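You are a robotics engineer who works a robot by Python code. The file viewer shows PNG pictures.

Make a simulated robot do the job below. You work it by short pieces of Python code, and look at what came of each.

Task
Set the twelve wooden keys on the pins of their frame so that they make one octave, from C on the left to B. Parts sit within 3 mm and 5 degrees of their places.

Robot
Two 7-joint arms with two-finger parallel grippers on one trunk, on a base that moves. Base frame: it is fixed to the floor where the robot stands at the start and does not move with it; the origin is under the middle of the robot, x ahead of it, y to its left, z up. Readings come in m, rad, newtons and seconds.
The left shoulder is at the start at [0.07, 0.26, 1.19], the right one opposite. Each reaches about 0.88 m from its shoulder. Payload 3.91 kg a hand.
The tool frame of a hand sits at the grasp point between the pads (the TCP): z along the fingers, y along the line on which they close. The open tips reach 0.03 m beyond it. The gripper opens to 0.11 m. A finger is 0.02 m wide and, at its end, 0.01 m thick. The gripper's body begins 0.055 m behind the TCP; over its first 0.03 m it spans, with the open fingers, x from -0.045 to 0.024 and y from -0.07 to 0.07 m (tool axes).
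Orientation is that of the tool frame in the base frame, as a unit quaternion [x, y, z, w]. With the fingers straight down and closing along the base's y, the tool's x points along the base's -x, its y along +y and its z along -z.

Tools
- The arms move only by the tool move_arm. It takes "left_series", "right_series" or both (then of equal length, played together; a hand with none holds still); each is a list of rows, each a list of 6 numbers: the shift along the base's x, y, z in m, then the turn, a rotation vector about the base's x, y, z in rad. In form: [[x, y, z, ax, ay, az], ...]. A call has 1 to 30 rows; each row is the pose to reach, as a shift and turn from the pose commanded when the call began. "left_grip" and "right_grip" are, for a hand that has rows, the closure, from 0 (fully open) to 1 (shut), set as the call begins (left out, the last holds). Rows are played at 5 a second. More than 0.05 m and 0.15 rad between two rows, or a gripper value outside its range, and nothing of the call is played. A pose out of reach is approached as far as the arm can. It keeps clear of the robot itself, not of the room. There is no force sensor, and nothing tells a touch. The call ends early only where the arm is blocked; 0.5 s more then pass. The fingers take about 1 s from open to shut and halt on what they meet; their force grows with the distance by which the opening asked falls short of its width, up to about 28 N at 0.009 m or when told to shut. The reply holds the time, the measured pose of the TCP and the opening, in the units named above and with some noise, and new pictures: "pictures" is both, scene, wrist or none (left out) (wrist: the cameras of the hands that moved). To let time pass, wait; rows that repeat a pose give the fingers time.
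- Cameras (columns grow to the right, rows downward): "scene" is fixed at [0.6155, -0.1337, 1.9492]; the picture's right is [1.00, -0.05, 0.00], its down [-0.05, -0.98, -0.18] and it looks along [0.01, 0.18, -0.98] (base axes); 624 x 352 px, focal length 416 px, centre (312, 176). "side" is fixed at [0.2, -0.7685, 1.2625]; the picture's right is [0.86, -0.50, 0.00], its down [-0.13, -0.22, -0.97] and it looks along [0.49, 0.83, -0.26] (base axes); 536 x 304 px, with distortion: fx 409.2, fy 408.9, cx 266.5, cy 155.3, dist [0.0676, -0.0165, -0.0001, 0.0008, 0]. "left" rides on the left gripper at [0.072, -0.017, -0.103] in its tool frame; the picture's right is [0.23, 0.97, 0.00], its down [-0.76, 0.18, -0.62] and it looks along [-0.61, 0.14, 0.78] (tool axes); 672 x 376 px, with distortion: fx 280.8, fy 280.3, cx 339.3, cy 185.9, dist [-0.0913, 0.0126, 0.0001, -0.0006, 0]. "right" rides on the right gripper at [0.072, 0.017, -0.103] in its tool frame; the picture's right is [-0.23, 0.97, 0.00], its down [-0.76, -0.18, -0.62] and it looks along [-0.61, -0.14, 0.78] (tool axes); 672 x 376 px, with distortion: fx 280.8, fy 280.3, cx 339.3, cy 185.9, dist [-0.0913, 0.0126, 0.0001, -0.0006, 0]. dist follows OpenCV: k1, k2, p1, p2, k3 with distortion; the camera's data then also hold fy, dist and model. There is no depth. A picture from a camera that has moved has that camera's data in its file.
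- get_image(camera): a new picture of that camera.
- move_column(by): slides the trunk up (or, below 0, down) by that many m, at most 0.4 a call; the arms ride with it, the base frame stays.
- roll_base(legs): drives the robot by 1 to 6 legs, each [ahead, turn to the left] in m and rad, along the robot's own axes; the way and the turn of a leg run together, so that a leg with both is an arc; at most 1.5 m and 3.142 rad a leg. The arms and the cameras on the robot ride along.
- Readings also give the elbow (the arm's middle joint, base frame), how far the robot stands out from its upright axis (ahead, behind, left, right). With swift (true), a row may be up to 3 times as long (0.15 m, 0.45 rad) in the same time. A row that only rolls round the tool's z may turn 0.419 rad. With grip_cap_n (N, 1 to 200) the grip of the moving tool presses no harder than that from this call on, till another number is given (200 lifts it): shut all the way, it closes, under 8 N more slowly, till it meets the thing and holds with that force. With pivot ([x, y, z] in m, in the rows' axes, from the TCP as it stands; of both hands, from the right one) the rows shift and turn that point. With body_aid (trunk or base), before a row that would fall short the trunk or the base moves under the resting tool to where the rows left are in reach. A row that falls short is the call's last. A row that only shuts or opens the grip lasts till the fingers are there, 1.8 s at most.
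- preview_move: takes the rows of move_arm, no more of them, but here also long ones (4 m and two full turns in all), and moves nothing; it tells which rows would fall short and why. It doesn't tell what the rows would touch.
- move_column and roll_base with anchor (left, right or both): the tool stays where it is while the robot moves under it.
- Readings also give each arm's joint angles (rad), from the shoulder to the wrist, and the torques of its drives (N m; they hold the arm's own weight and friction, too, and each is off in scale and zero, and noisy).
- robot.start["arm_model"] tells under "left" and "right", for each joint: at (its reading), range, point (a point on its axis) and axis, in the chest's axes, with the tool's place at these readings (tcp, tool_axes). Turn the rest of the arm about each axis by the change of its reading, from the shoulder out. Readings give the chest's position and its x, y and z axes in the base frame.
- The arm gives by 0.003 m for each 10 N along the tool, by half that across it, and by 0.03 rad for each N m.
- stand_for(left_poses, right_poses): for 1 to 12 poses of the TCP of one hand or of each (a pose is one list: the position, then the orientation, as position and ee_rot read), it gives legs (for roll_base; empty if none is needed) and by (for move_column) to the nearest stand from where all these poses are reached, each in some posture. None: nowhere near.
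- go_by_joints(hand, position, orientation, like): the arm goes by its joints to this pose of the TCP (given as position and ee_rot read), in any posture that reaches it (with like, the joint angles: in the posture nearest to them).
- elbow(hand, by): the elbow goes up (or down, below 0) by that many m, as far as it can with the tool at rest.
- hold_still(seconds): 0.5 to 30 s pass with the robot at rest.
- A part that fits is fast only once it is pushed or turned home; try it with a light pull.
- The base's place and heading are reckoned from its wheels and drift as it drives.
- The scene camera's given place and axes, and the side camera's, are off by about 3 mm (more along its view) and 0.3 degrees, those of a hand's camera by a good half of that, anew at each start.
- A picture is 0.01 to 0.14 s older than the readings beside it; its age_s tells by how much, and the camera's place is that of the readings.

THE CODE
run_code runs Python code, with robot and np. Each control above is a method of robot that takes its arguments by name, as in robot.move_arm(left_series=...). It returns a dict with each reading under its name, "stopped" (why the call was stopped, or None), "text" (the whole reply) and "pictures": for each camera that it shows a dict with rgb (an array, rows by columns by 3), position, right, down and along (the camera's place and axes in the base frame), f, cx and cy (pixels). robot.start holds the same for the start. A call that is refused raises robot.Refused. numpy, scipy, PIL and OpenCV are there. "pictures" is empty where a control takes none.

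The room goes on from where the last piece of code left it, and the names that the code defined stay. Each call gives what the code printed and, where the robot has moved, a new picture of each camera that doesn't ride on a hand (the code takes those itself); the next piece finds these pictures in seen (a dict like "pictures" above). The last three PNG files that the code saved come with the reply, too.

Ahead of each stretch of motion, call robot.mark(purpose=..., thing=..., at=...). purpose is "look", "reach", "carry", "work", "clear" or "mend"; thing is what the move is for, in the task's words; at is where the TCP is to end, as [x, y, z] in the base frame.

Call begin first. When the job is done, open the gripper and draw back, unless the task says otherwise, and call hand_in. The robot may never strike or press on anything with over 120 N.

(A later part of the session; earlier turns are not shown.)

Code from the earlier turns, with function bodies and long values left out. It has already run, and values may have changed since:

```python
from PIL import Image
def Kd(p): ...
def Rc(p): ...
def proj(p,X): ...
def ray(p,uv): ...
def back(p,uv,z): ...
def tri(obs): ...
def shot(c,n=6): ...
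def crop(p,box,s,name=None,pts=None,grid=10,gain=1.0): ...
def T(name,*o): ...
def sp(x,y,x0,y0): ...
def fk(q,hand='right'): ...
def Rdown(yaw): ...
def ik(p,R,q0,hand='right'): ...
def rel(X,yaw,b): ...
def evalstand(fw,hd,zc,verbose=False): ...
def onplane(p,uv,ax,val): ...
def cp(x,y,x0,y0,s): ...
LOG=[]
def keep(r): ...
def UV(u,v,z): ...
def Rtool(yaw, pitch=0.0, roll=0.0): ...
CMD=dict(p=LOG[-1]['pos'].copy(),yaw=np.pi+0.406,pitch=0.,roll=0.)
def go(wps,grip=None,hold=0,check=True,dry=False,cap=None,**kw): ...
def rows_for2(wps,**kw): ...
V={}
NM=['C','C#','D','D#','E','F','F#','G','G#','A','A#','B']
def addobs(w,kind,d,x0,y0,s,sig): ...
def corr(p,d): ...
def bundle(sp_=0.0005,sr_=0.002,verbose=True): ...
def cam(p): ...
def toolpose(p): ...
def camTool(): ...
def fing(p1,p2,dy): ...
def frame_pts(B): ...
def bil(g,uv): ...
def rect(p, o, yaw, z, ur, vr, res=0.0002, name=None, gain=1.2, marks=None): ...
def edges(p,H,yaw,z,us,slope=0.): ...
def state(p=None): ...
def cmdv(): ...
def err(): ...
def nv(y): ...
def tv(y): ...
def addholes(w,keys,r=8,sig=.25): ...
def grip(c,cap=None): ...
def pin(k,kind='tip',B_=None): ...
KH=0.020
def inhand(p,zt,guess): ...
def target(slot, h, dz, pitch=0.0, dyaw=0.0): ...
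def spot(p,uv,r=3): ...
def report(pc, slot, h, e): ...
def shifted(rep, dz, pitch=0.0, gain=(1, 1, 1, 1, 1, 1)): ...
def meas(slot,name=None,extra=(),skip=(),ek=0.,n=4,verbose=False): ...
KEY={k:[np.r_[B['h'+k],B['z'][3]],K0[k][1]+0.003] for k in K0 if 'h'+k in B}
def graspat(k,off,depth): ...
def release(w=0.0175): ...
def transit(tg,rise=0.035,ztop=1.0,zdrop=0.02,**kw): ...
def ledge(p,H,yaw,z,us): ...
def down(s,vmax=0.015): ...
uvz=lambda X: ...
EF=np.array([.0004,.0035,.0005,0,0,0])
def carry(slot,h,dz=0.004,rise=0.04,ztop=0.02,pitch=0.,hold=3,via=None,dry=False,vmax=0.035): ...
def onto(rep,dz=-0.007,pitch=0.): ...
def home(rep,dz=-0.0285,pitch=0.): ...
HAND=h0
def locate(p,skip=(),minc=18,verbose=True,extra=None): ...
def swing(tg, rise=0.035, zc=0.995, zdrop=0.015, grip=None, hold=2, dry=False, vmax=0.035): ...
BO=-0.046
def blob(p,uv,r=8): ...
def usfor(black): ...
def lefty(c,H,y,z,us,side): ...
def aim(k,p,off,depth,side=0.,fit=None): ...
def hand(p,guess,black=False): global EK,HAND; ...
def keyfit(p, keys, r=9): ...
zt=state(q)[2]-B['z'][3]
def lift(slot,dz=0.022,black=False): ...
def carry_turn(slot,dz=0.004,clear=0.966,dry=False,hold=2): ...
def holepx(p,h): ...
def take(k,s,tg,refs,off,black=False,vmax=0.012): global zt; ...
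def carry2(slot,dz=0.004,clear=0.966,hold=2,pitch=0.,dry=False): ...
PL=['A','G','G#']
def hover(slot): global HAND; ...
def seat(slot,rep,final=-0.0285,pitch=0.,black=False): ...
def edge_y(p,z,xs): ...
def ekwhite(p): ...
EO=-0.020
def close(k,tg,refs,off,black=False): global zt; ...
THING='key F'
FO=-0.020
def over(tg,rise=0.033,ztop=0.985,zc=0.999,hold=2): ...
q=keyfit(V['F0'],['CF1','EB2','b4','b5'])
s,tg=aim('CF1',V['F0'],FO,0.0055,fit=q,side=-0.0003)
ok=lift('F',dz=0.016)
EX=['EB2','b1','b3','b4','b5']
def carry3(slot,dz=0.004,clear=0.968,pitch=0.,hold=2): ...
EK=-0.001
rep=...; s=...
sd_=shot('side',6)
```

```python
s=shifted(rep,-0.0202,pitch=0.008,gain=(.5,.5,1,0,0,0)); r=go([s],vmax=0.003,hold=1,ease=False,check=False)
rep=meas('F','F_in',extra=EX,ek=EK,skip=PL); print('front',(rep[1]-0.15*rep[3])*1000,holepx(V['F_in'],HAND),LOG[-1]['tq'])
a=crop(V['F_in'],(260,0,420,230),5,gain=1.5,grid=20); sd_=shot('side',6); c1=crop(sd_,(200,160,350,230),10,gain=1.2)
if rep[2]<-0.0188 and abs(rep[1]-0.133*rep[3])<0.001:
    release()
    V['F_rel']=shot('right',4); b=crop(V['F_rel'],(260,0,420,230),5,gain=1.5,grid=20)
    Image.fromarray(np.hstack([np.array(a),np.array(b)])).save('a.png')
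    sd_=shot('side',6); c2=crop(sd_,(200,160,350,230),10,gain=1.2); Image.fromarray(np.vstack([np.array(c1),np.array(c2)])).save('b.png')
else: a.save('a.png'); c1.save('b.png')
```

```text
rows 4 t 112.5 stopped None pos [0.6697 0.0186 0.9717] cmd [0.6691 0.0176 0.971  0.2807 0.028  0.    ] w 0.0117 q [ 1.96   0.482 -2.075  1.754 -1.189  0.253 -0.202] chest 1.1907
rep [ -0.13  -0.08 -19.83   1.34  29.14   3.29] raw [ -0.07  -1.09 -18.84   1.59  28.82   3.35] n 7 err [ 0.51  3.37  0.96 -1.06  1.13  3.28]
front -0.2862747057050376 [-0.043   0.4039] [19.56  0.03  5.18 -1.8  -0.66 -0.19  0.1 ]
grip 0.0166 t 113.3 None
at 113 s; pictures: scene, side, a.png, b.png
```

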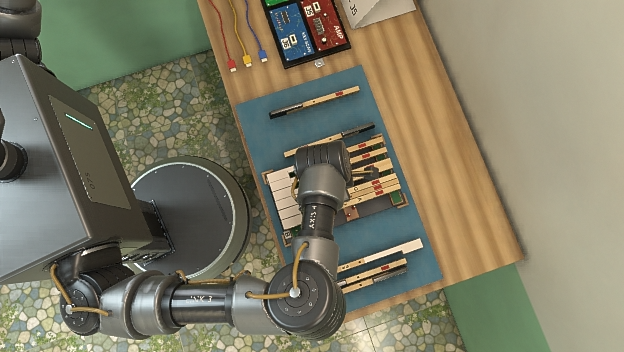

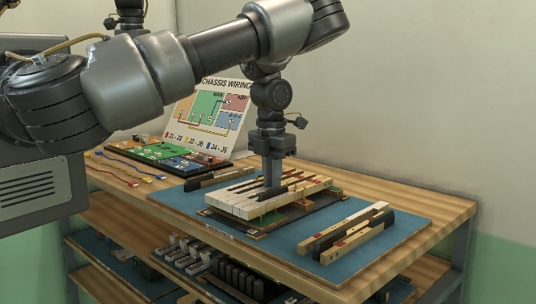

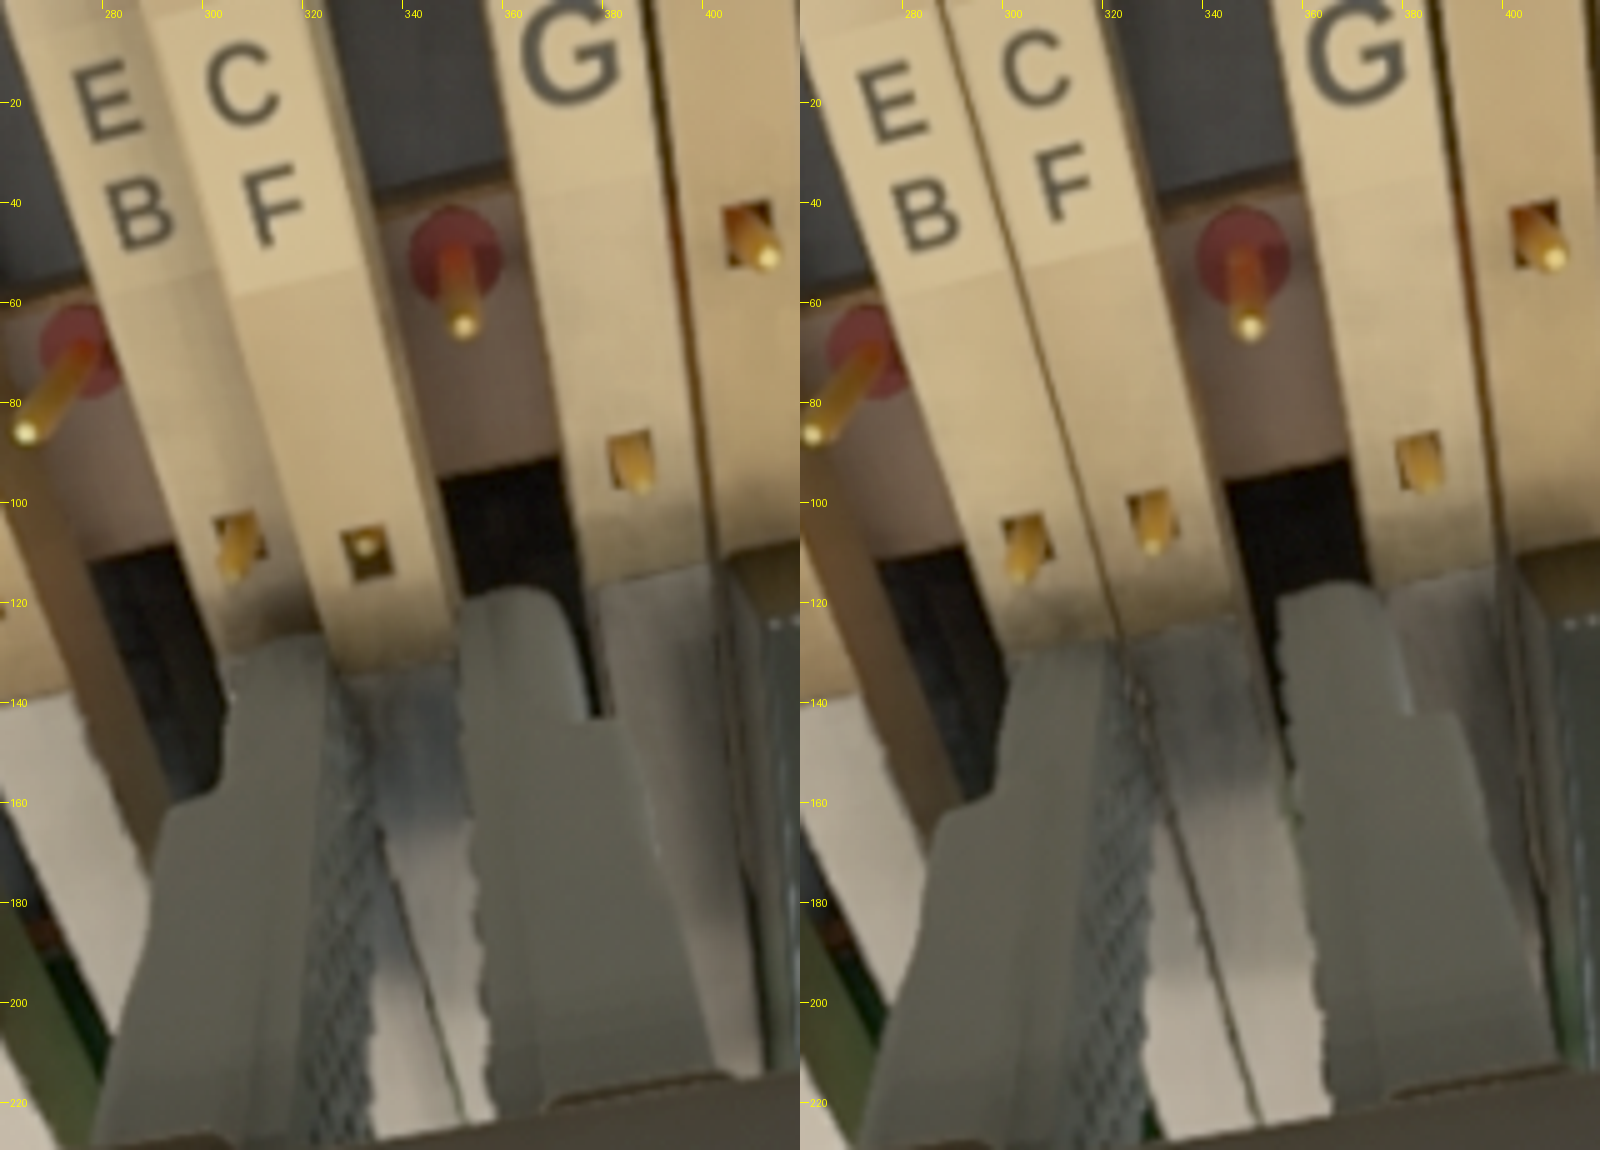

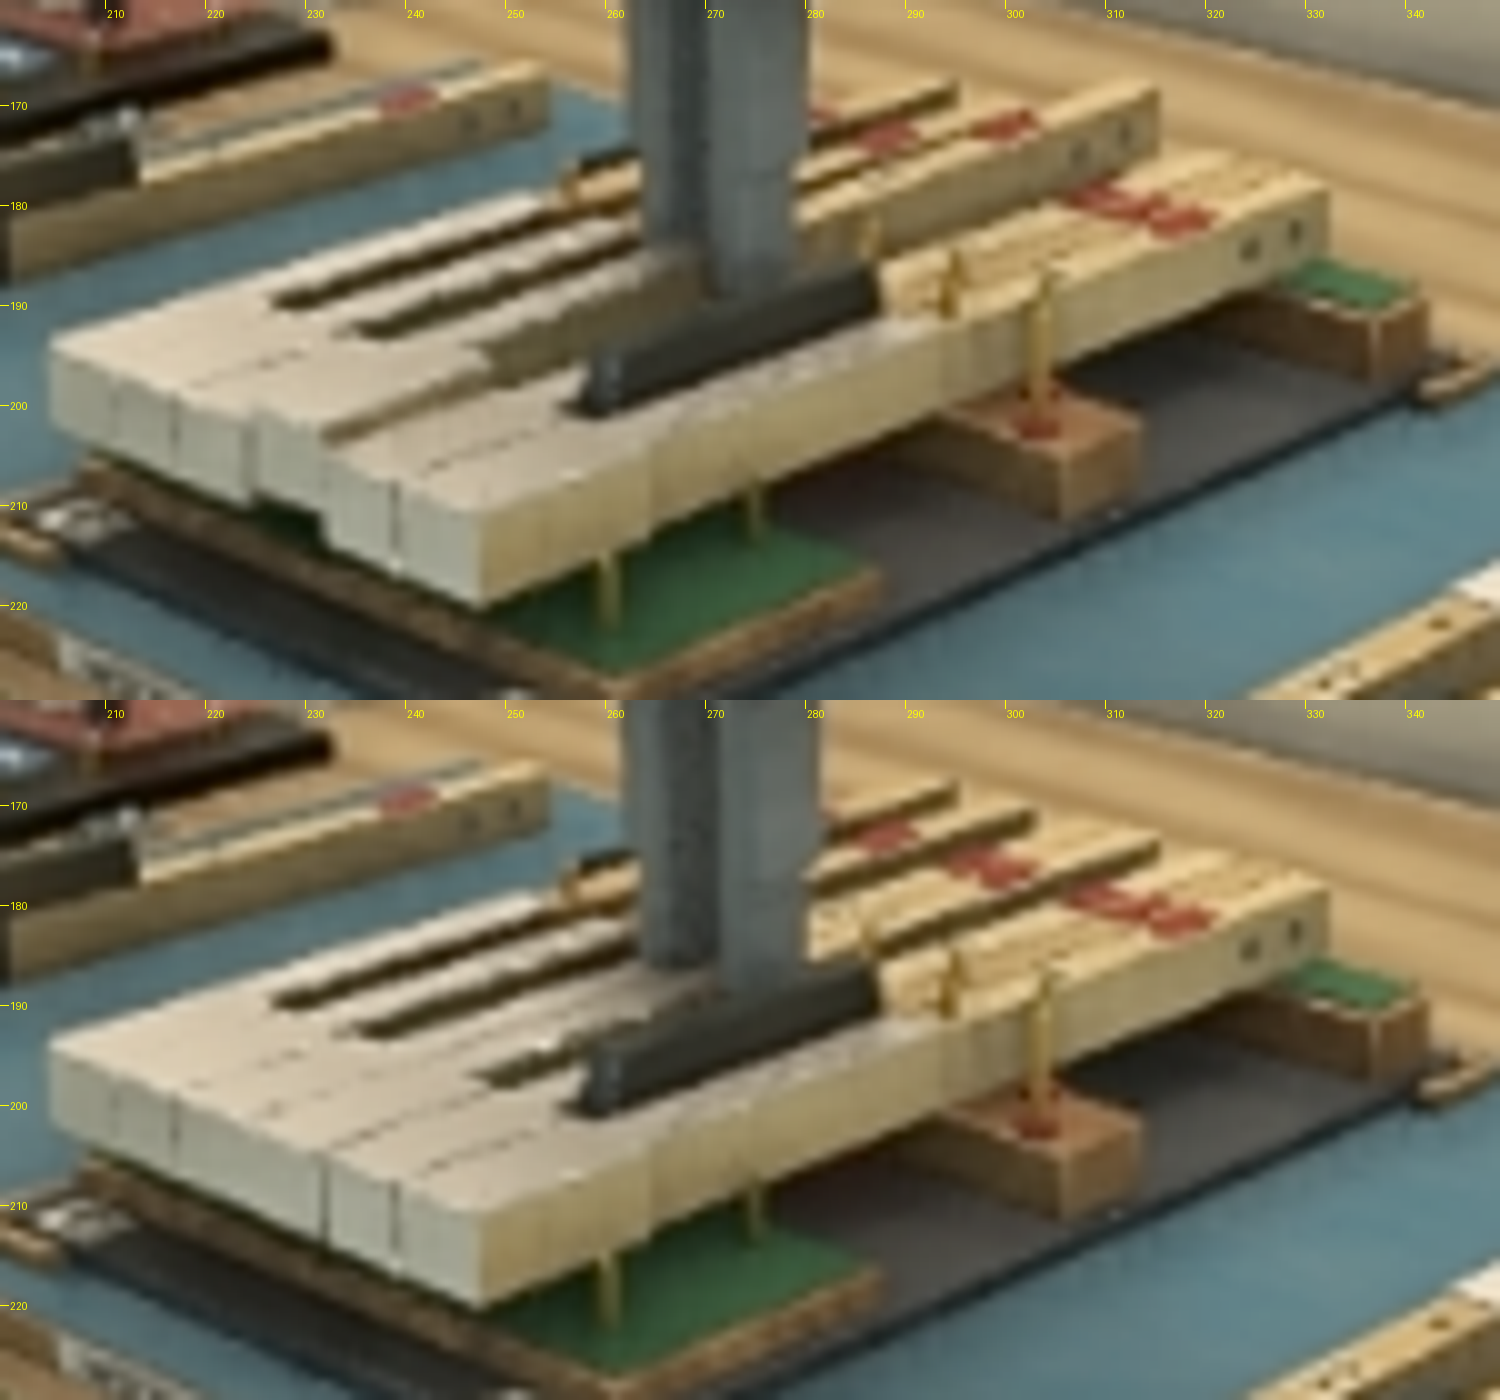

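```python
PL.append('F')
THING='key B'
robot.mark(purpose='reach',thing=THING,at=graspat('EB2',EO,0.016)[:3].tolist())
r=swing(graspat('EB2',EO,-0.018)-EF,rise=0.024,zc=0.998,zdrop=0.02)
V['B0']=shot('right',4); q=keyfit(V['B0'],['EB2','b4','b5'])
s,tg=aim('EB2',V['B0'],EO,0.016,fit=q,side=-0.0003)
crop(V['B0'],(0,0,672,376),2,'a.png',grid=50,pts=proj(cam(q),[KEY[k][0] for k in ['EB2','b4','b5']]))
```

```text
rows 27 t 118.8 stopped None pos [ 0.7522 -0.1595  0.959 ] cmd [ 0.7513 -0.1622  0.9589 -2.8593  0.      0.    ] w 0.0166 q [ 1.99   0.803 -2.206  1.548 -1.248  0.295  2.398] chest 1.1898
keyfit [ 1.14  0.9   0.75 -1.    1.23 -0.23] [0.06 0.06 0.08]
EB2 hole moved [0.03 0.01 0.  ] dyaw -0.0058 edge 6.34 rms 0.034 20
E [1.09 4.62 1.84] [-3.2  1.6 -4.8]
at 119 s; pictures: scene, side, a.png
```

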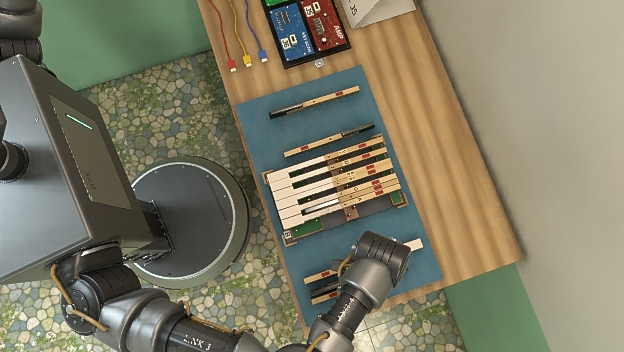

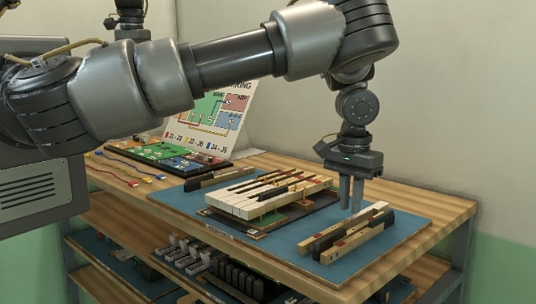

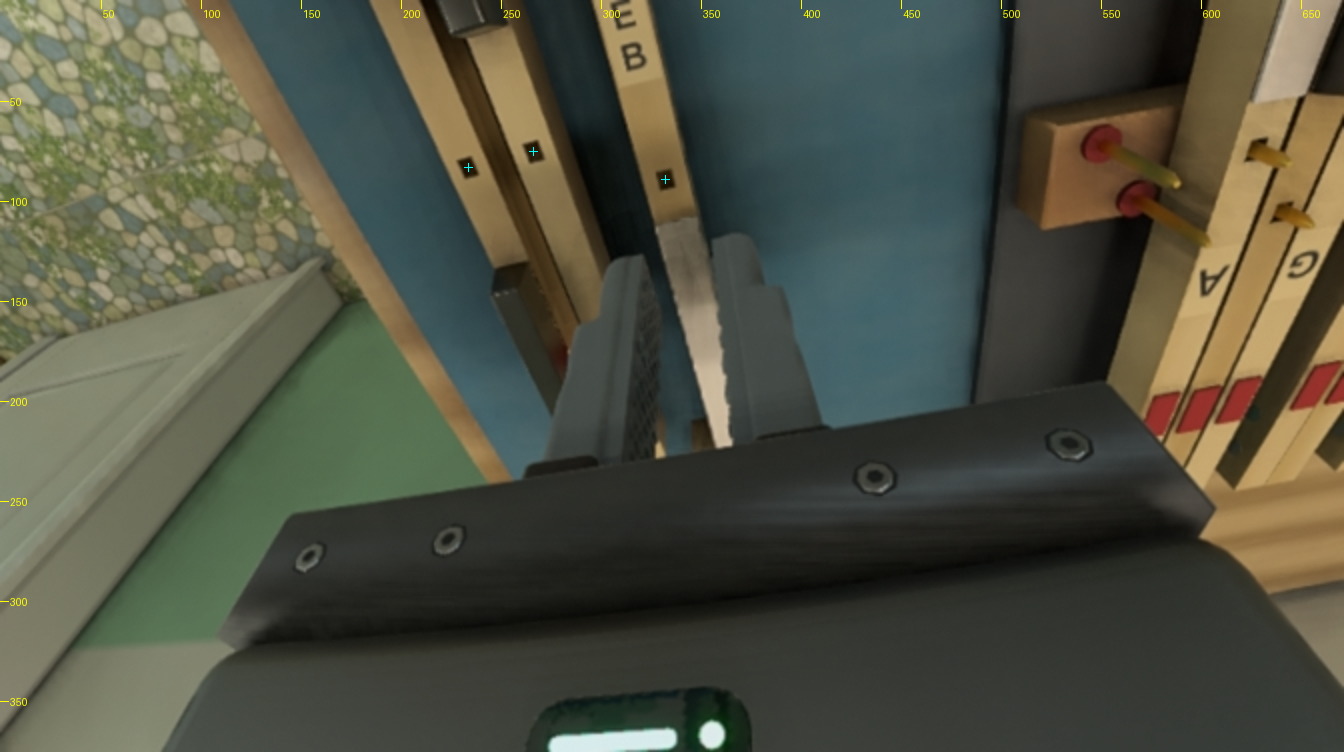

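```python
w=take('EB2',s,tg,['b4','b5'],EO)
EX=['b1','b3','b4','b5']; PL=[k for k in PL if k!='G#']
if 0.010<w<0.0128:
    EK=ekwhite(V['EB2_g']); print(EK)
    r=carry2('B',clear=0.968); rep,dp=hover('B')
    for w_ in ('EB2_g','B_h'): print(w_,np.round(edge_y(V[w_],zt-0.0014,[-0.045,-0.04,-0.035,-0.03,-0.025])*1000,2),np.round(edge_y(V[w_],zt,[0.02,0.025,0.03,0.035,0.04,0.045,0.05,0.055])*1000,2))
```

```text
rows 4 t 120.1 stopped None pos [ 0.7517 -0.1611  0.9251] cmd [ 0.7506 -0.1632  0.9236 -2.8651  0.      0.    ] w 0.0166 q [ 1.913  0.812 -2.201  1.545 -1.197  0.244  2.402] chest 1.1898
grip 0.0116 t 120.7 None
keyfit [ 0.25  0.3   0.01 -0.24  0.15 -0.08] [0.05 0.05]
grasp off [-0.11 -0.29 -0.16  3.97  1.57 -5.22]
in hand [19.72 -0.38 14.38] uv [333.0785 118.9786] yaw 0.0049 edge -6.34 rms 0.025 20
0.00262855967775971
rows 30 t 127.1 stopped None w 0.0115 q [ 2.066  0.618 -2.217  1.77  -1.159  0.321 -0.353]
hole px [-0.0348  0.0188]
fit [-0.08 -0.35 -0.85 -0.16 -0.11 -1.24] {'D#': 0.76, 'F#': 0.04, 'G#': 0.37, 'A#': 0.17, 'hb1': 0.2, 'hb4': 0.02, 'hb5': 0.08}
rep [ 0.73  0.34  4.14 -4.44  3.73 -0.4 ] raw [-0.06  0.37  3.68 -5.35  3.7  -1.27] n 7 err [ 0.88  4.02  0.57 -1.82  3.73 -0.39]
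EB2_g [-6.82 -6.84 -6.76 -6.89 -6.71] [-6.72 -6.67 -6.65 -6.66 -6.67 -6.58 -6.57 -6.54]
B_h [-8.28 -6.98 -6.77 -6.65 -6.66] [-6.73 -6.71 -6.69 -6.65 -6.65 -6.6  -6.58 -6.6 ]
at 127 s; pictures: scene, side, a.png
```

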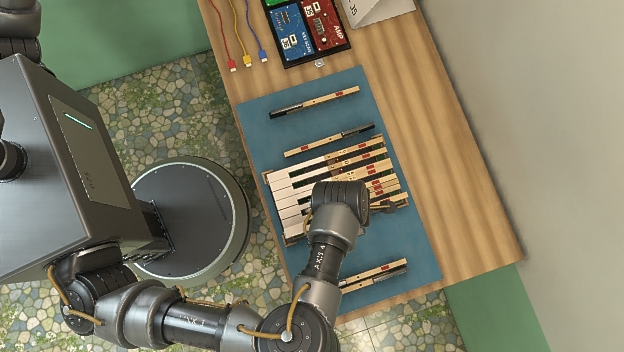

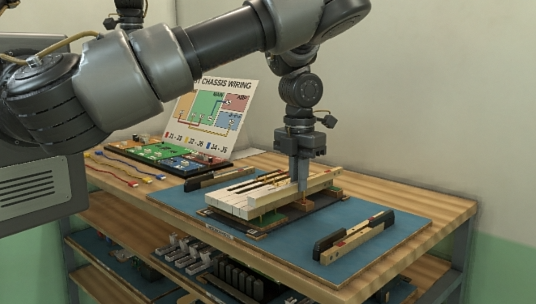

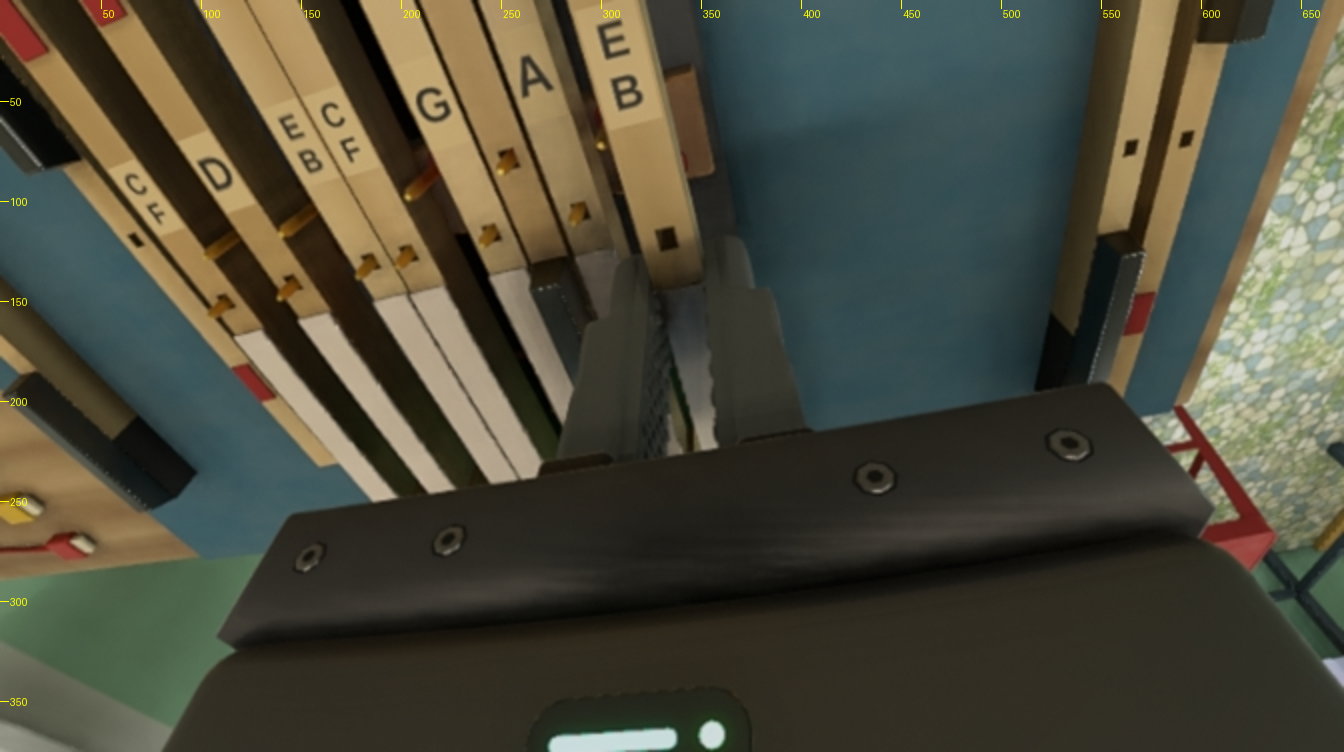

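```python
def seat2(slot,rep,final=-0.0285,black=False,tol=0.0007):
    Lf,Lr=(0.115,0.124) if black else (0.15,0.14)
    for it in range(3):
        if abs(rep[1])<0.0009 and abs(rep[0])<0.0014: break
        s=shifted(rep,min(0.0015,rep[2]),gain=(.8,.8,1,.5,0,0)); go([s],vmax=0.003,hold=1,ease=False,check=False)
        rep=meas(slot,extra=EX,ek=EK,skip=PL)
    else:
        if abs(rep[1])>0.0009: print('not aligned'); return rep,False
    s=shifted(rep,-0.005,gain=(.7,.7,1,.7,0,0)); m=s.copy(); m[2]=CMD['p'][2]-min(0.002,max(rep[2]-0.001,0.0005))
    go([m,s],vmax=0.003,hold=1,ease=False,check=False)
    rep=meas(slot,slot+'_on',extra=EX,ek=EK,skip=PL); dp=holepx(V[slot+'_on'],HAND)
    fr,re_=rep[1]-Lf*rep[3],rep[1]+Lr*rep[3]; print('hole px',dp,'front',round(fr*1000,2),'rear',round(re_*1000,2),LOG[-1]['tq'])
    if not(rep[2]<-0.0035 and np.linalg.norm(dp)<1.0 and abs(fr)<tol and (abs(re_)<tol or not black)): print('stop: check'); return rep,False
    return finish(slot,rep,final)
def finish(slot,rep,final=-0.0285):
    s=shifted(rep,final,gain=(.5,.5,1,0,0,0)); m=s.copy(); m[2]=CMD['p'][2]-0.006
    go([m,s],vmax=0.0045,hold=1,check=False)
    rep=meas(slot,slot+'_in',extra=EX,ek=EK,skip=PL); print(LOG[-1]['tq'])
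    crop(V[slot+'_in'],(200,0,480,240),5,'a.png',gain=1.3,grid=20)
    return rep,abs(rep[2]-final)<0.0015
rep,ok=seat2('B',rep); print(ok)
```

```text
rows 5 t 128.2 stopped None pos [ 0.6918 -0.0589  0.9775] cmd [ 0.6922 -0.0598  0.9767  0.2824  0.      0.    ] w 0.0115 q [ 2.051  0.623 -2.218  1.775 -1.148  0.305 -0.358] chest 1.1913
rep [-0.81 -0.27 -4.19  3.97  1.78  0.39] raw [-1.11 -0.51 -4.88  5.47  1.56  0.59] n 6 err [0.09 3.27 1.42 3.49 1.78 0.38]
hole px [-0.0058 -0.0018] front -0.86 rear 0.29 [18.74 -3.74  5.67 -2.36 -0.11 -0.05 -0.01]
stop: check
False
at 128 s; pictures: scene, side
```

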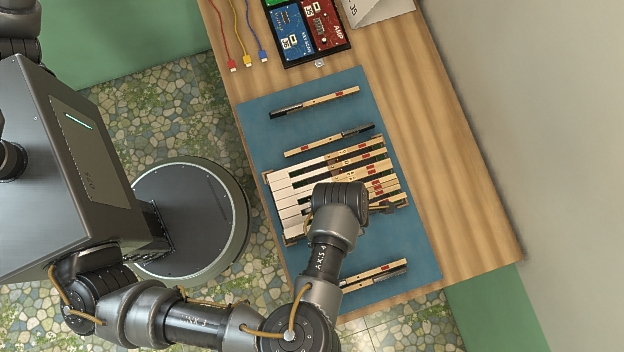

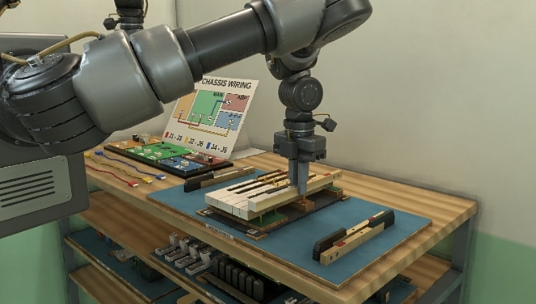

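```python
m=shifted(rep,-0.010,gain=(.5,.5,1,0,0,0)); s=shifted(rep,-0.017,gain=(.6,.9,1,.3,0,0))
r=go([m,s],vmax=0.0045,hold=1,check=False)
rep=meas('B','B_mid',extra=EX,ek=EK,skip=PL,verbose=True); print('front',(rep[1]-0.133*rep[3])*1000,holepx(V['B_mid'],HAND))
if abs(rep[1]-0.133*rep[3])<0.00095:
    rep,ok=finish('B',rep); print(ok)
```

```text
rows 5 t 129.4 stopped None pos [ 0.6941 -0.0588  0.9634] cmd [ 0.6926 -0.0594  0.9639  0.2812  0.      0.    ] w 0.0115 q [ 1.998  0.634 -2.18   1.765 -1.169  0.269 -0.368] chest 1.1917
fit [-0.14  0.7  -0.83 -0.54 -1.11  0.48] {'F#': 0.25, 'G#': 0.46, 'A#': 0.08, 'hb1': 0.02, 'hb4': 0.01, 'hb5': 0.06}
rep [  0.33  -0.38 -17.96   3.39   2.79  -0.04] raw [  0.37  -0.68 -19.08   4.46   3.19  -0.71] n 6 err [ 0.79  3.11  0.44  4.1   2.79 -0.05]
front -0.8319633928737399 [-0.0263  0.232 ]
rows 5 t 130.5 stopped None pos [ 0.6934 -0.0575  0.953 ] cmd [ 0.6924 -0.0592  0.9533  0.2812  0.      0.    ] w 0.0115 q [ 1.977  0.632 -2.182  1.758 -1.157  0.253 -0.37 ] chest 1.1917
rep [  0.82  -0.09 -27.88   3.17   2.84  -0.6 ] raw [  0.87  -0.47 -28.05   2.5    3.13   1.07] n 6 err [ 1.38  3.41  1.06  3.88  2.84 -0.62]
[19.54 -2.74  5.61 -1.74 -0.18 -0.08 -0.11]
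True
at 131 s; pictures: scene, side, a.png
```

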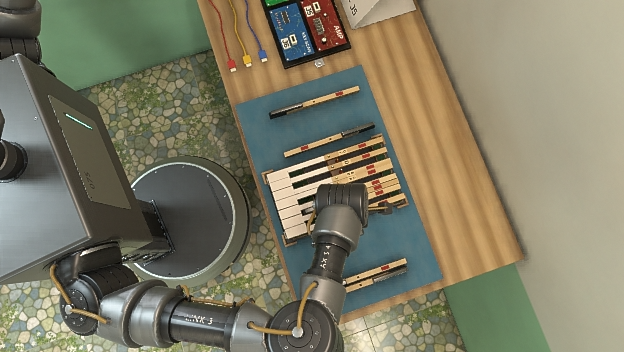

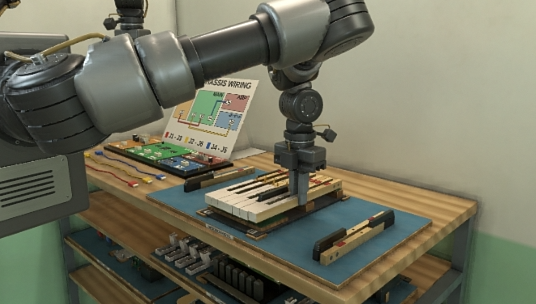

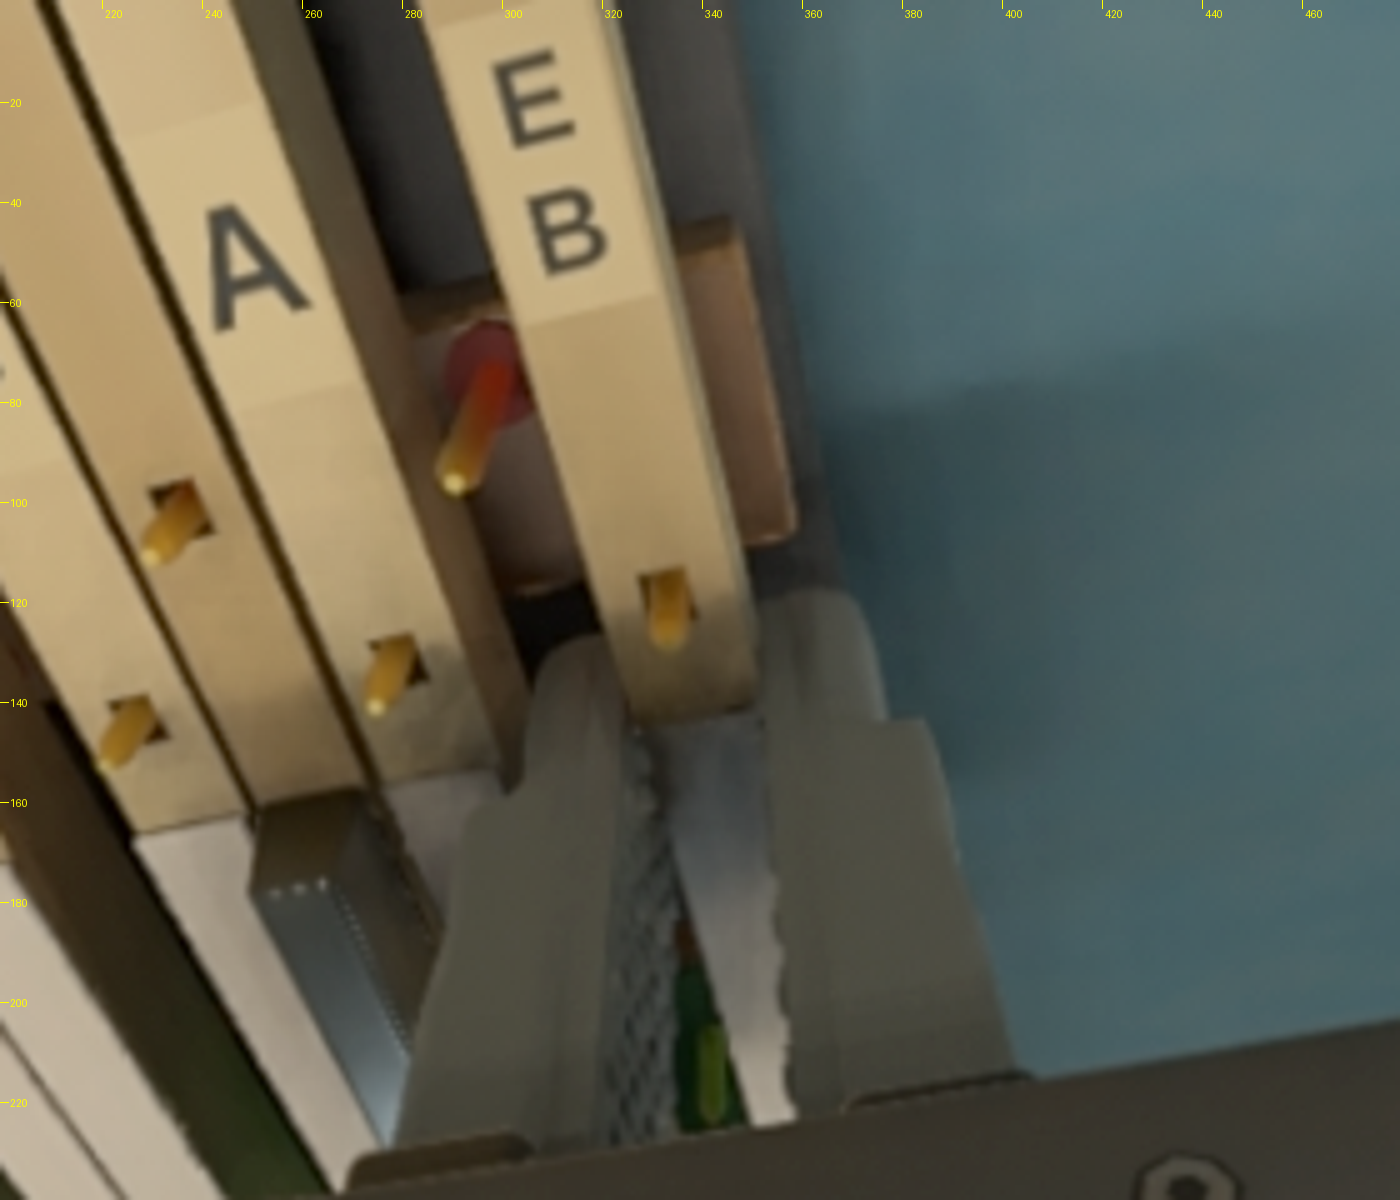

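```python
PL.append('B')
release()
THING='black key for A sharp'
robot.mark(purpose='reach',thing=THING,at=graspat('b4',BO,-0.003)[:3].tolist())
r=over(graspat('b4',BO,-0.024)-EF)
V['b40']=shot('right',4); q=keyfit(V['b40'],['b4','b5'])
s,tg=aim('b4',V['b40'],BO,-0.003,fit=q,side=-0.0003)
crop(V['b40'],(0,0,672,376),2,'a.png',grid=50,pts=proj(cam(q),[KEY[k][0] for k in ['b4','b5']]+[pin(k) for k in NM]))
```

```text
grip 0.0167 t 131.4 None
rows 10 t 133.6 stopped None pos [ 0.6831 -0.2144  0.9642] cmd [ 0.6816 -0.2162  0.9649  0.2782  0.      0.    ] w 0.0167 q [ 2.133  1.016 -2.285  1.89  -1.269  0.202 -0.639] chest 1.1913
keyfit [-0.7   0.38 -0.12 -0.26 -0.64 -0.21] [0.15 0.11]
b4 hole moved [-0.   -0.07  0.  ] dyaw -0.0019 edge 5.9 rms 0.022 16
E [ 1.43  2.73 -0.76] [-0.8  2.6  2.1]
at 134 s; pictures: scene, side, a.png
```

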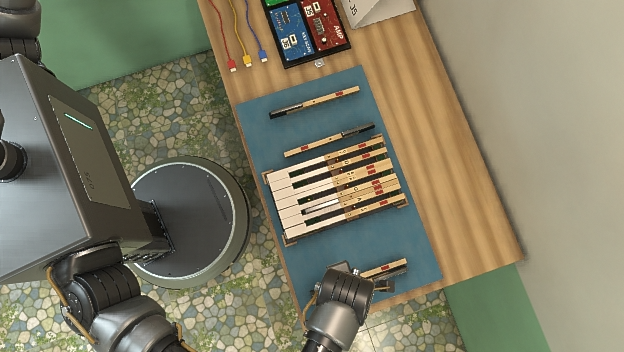

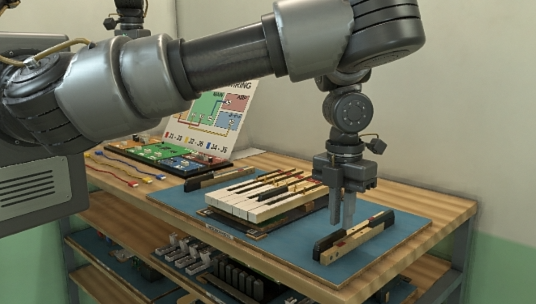

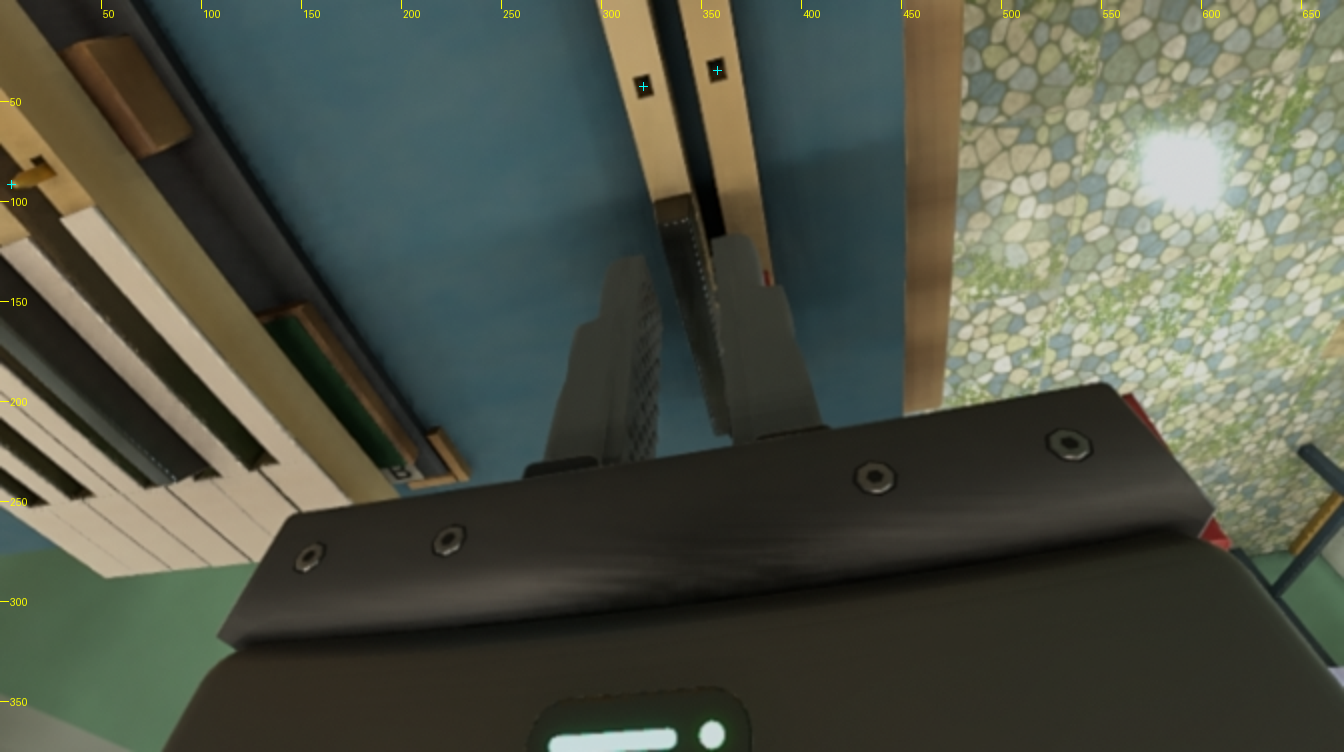

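```python
s[2]-=0.0006
w=take('b4',s,tg,['b5'],BO,True,vmax=0.009)
EX=['b1','b3','b5']
if 0.008<w<0.0115:
    r=carry2('A#',clear=0.968); rep,dp=hover('A#')
    q=locate(V['A#_h'],skip=PL+['A#'],extra=EX,verbose=False)
    crop(V['A#_h'],(130,10,430,150),6,'b.png',gain=1.2,grid=20,pts=proj(cam(q),[pin(k) for k in NM]))
```

```text
rows 4 t 134.7 stopped None pos [ 0.6811 -0.214   0.9431] cmd [ 0.6806 -0.2157  0.9446  0.2764  0.      0.    ] w 0.0167 q [ 2.086  1.018 -2.286  1.892 -1.236  0.166 -0.634] chest 1.1913
grip 0.0098 t 135.2 None
keyfit [-0.67  0.61  0.36 -0.59 -0.49 -0.22] [0.04]
grasp off [-0.26  0.21 -0.22 -0.34  1.59  1.7 ]
in hand [46.14 -0.3  33.35] uv [319.9172  49.3328] yaw 0.001 edge -5.86 rms 0.023 17
rows 13 t 138.1 stopped None w 0.0098 q [ 2.065  0.618 -2.129  1.791 -1.236  0.335 -0.325]
hole px [-0.0223  0.0978]
fit [ 0.14  0.28 -0.49 -0.43  0.56 -0.84] {'D#': 0.13, 'F#': 0.1, 'G#': 0.04, 'hb1': 0.19, 'hb5': 0.08}
rep [ 1.04  0.16  2.87 -2.91 -0.57 -1.21] raw [ 1.07  0.32  2.3  -3.92 -0.17 -1.39] n 5 err [ 1.38  4.09 -0.6  -1.87 -0.58 -1.21]
at 138 s; pictures: scene, side, a.png, b.png
```

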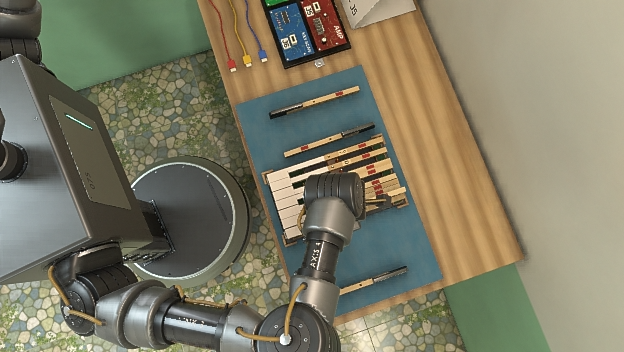

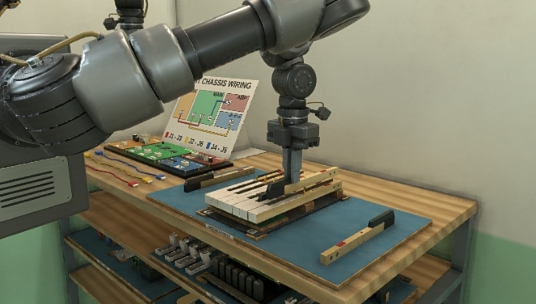

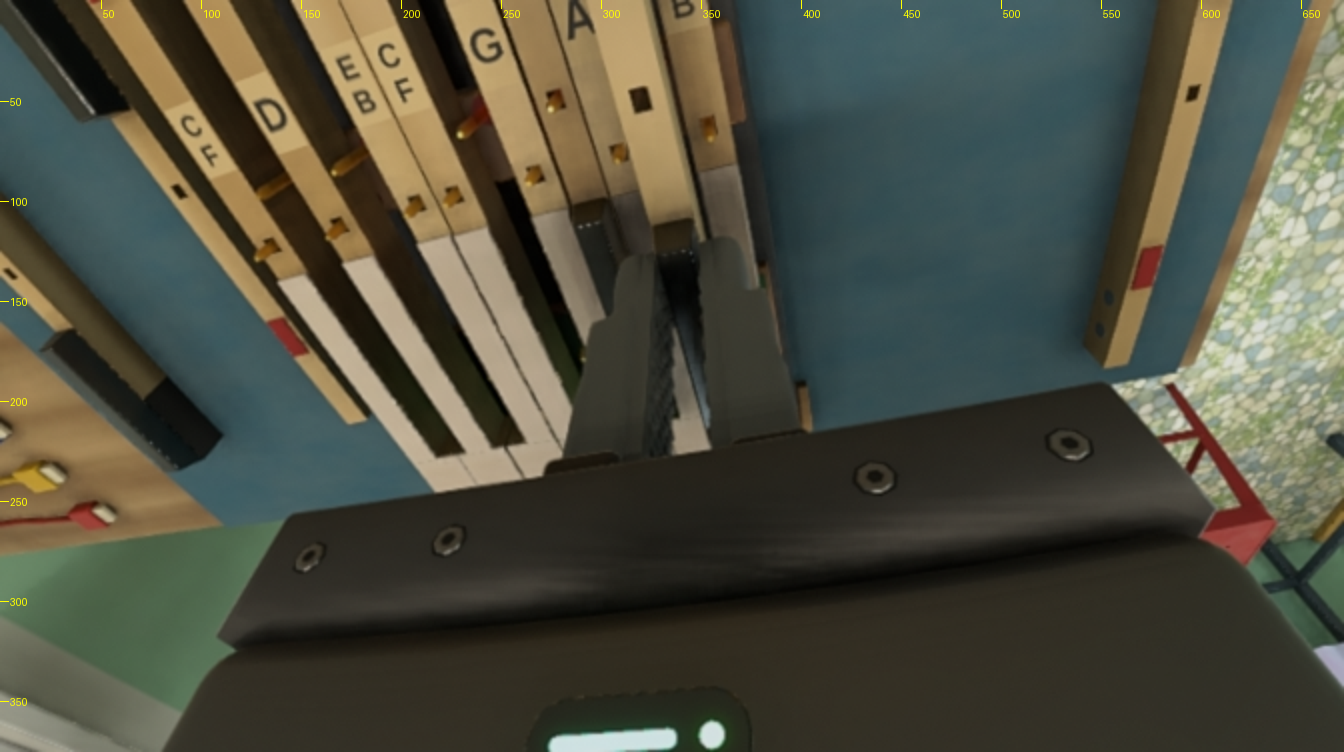

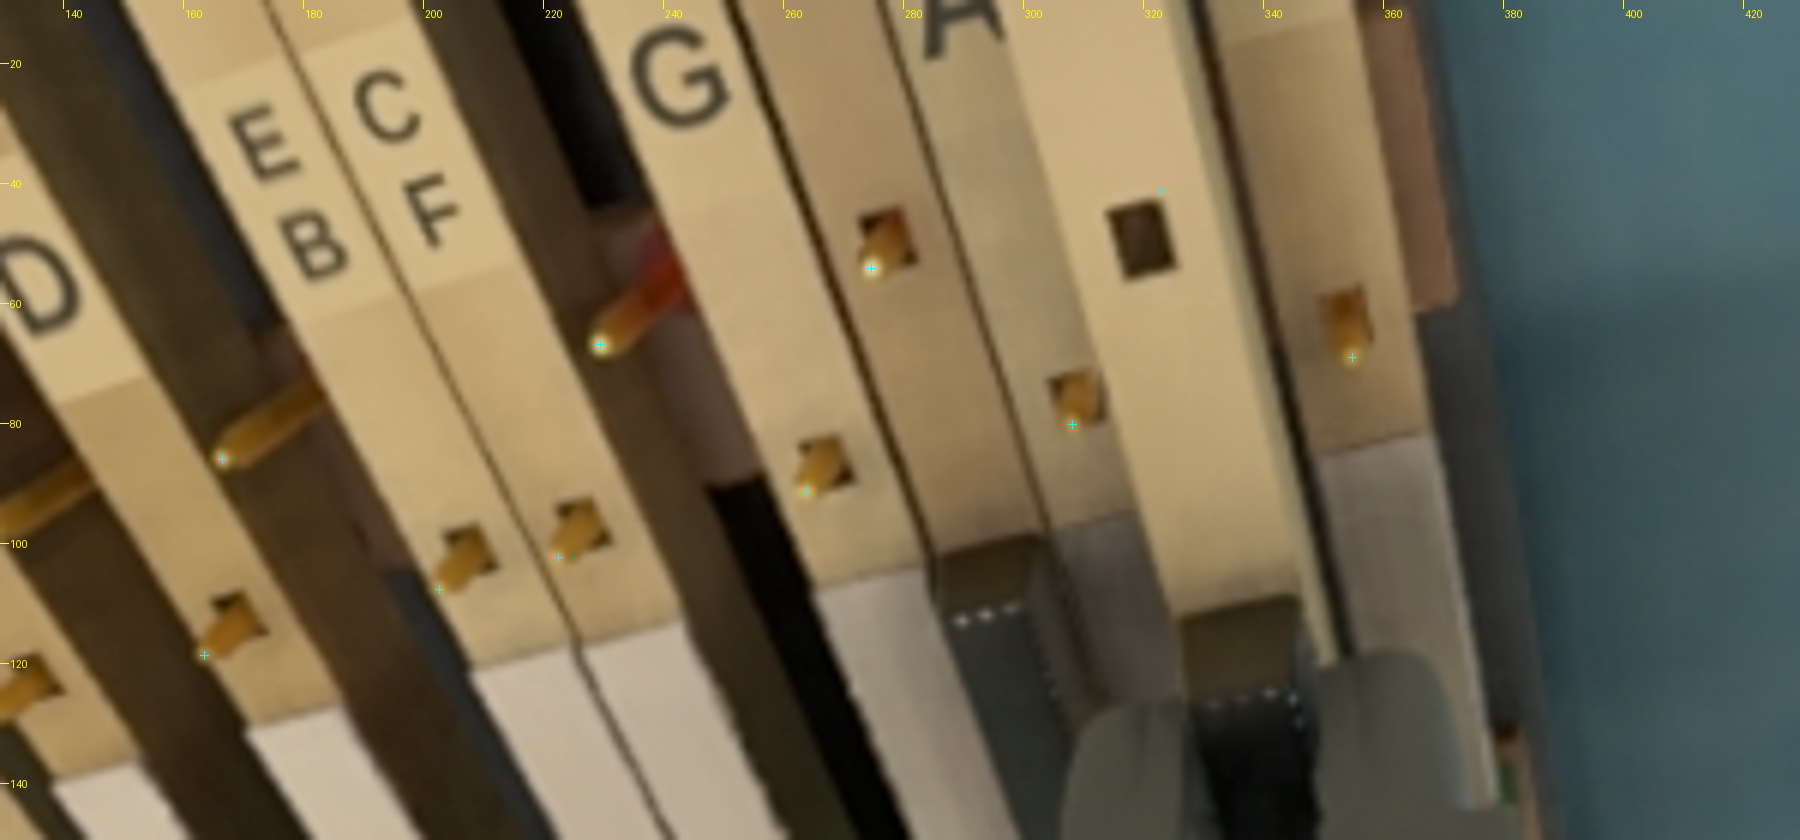

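```python
_fin=finish
def finish_black(slot,rep,final=-0.0285):
    s=shifted(rep,-0.013,gain=(.5,.5,1,0,0,0)); go([s],vmax=0.004,check=False)
    rep=meas(slot,slot+'_mid',extra=EX,ek=EK,skip=PL); dp=holepx(V[slot+'_mid'],HAND); print('hole px',dp,LOG[-1]['tq'])
    if not(rep[2]<-0.0115 and np.linalg.norm(dp)<0.7): print('stop: entering'); return rep,False
    return _fin(slot,rep,final)
finish=finish_black
rep,ok=seat2('A#',rep,black=True,tol=0.0008); print(ok)
```

```text
rows 4 t 139.0 stopped None pos [ 0.6824 -0.0473  0.9977] cmd [ 0.6801 -0.0492  0.9969  0.2814  0.      0.    ] w 0.0098 q [ 2.053  0.621 -2.129  1.796 -1.229  0.319 -0.321] chest 1.1903
rep [ 0.31 -0.14 -3.57 -1.52 -0.18  0.09] raw [-0.51 -0.04 -3.37 -1.75 -0.64 -0.68] n 5 err [ 1.42  3.86  0.81 -2.52 -0.18  0.09]
hole px [-0.0613  0.2216] front 0.03 rear -0.33 [18.63 -2.65  5.68 -2.28 -0.25 -0.02  0.  ]
rows 4 t 140.1 stopped None pos [ 0.6797 -0.0483  0.988 ] cmd [ 0.68   -0.0491  0.9875  0.2814  0.      0.    ] w 0.0098 q [ 2.035  0.623 -2.131  1.799 -1.218  0.302 -0.318] chest 1.1903
rep [ -0.65  -0.26 -12.39  -1.86  -1.98   0.2 ] raw [  0.17  -0.41 -12.55  -0.22  -1.47  -0.6 ] n 5 err [ 0.79  3.49  1.5  -2.85 -1.98  0.2 ]
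hole px [-0.2193  0.4392] [18.61 -3.72  5.45 -2.47 -0.22 -0.12 -0.01]
rows 6 t 141.5 stopped None pos [ 0.6814 -0.0472  0.9736] cmd [ 0.6803 -0.0489  0.9714  0.2814  0.      0.    ] w 0.0098 q [ 2.002  0.627 -2.135  1.803 -1.199  0.267 -0.314] chest 1.1903
rep [ -0.41  -0.41 -28.31  -1.95   2.79  -0.51] raw [  0.66  -1.17 -27.57  -2.29   2.82  -0.93] n 6 err [ 0.53  3.16  1.47 -2.95  2.79 -0.51]
[17.68 -3.44  5.08 -2.23 -0.19 -0.08 -0.08]
True
at 142 s; pictures: scene, side, a.png
```

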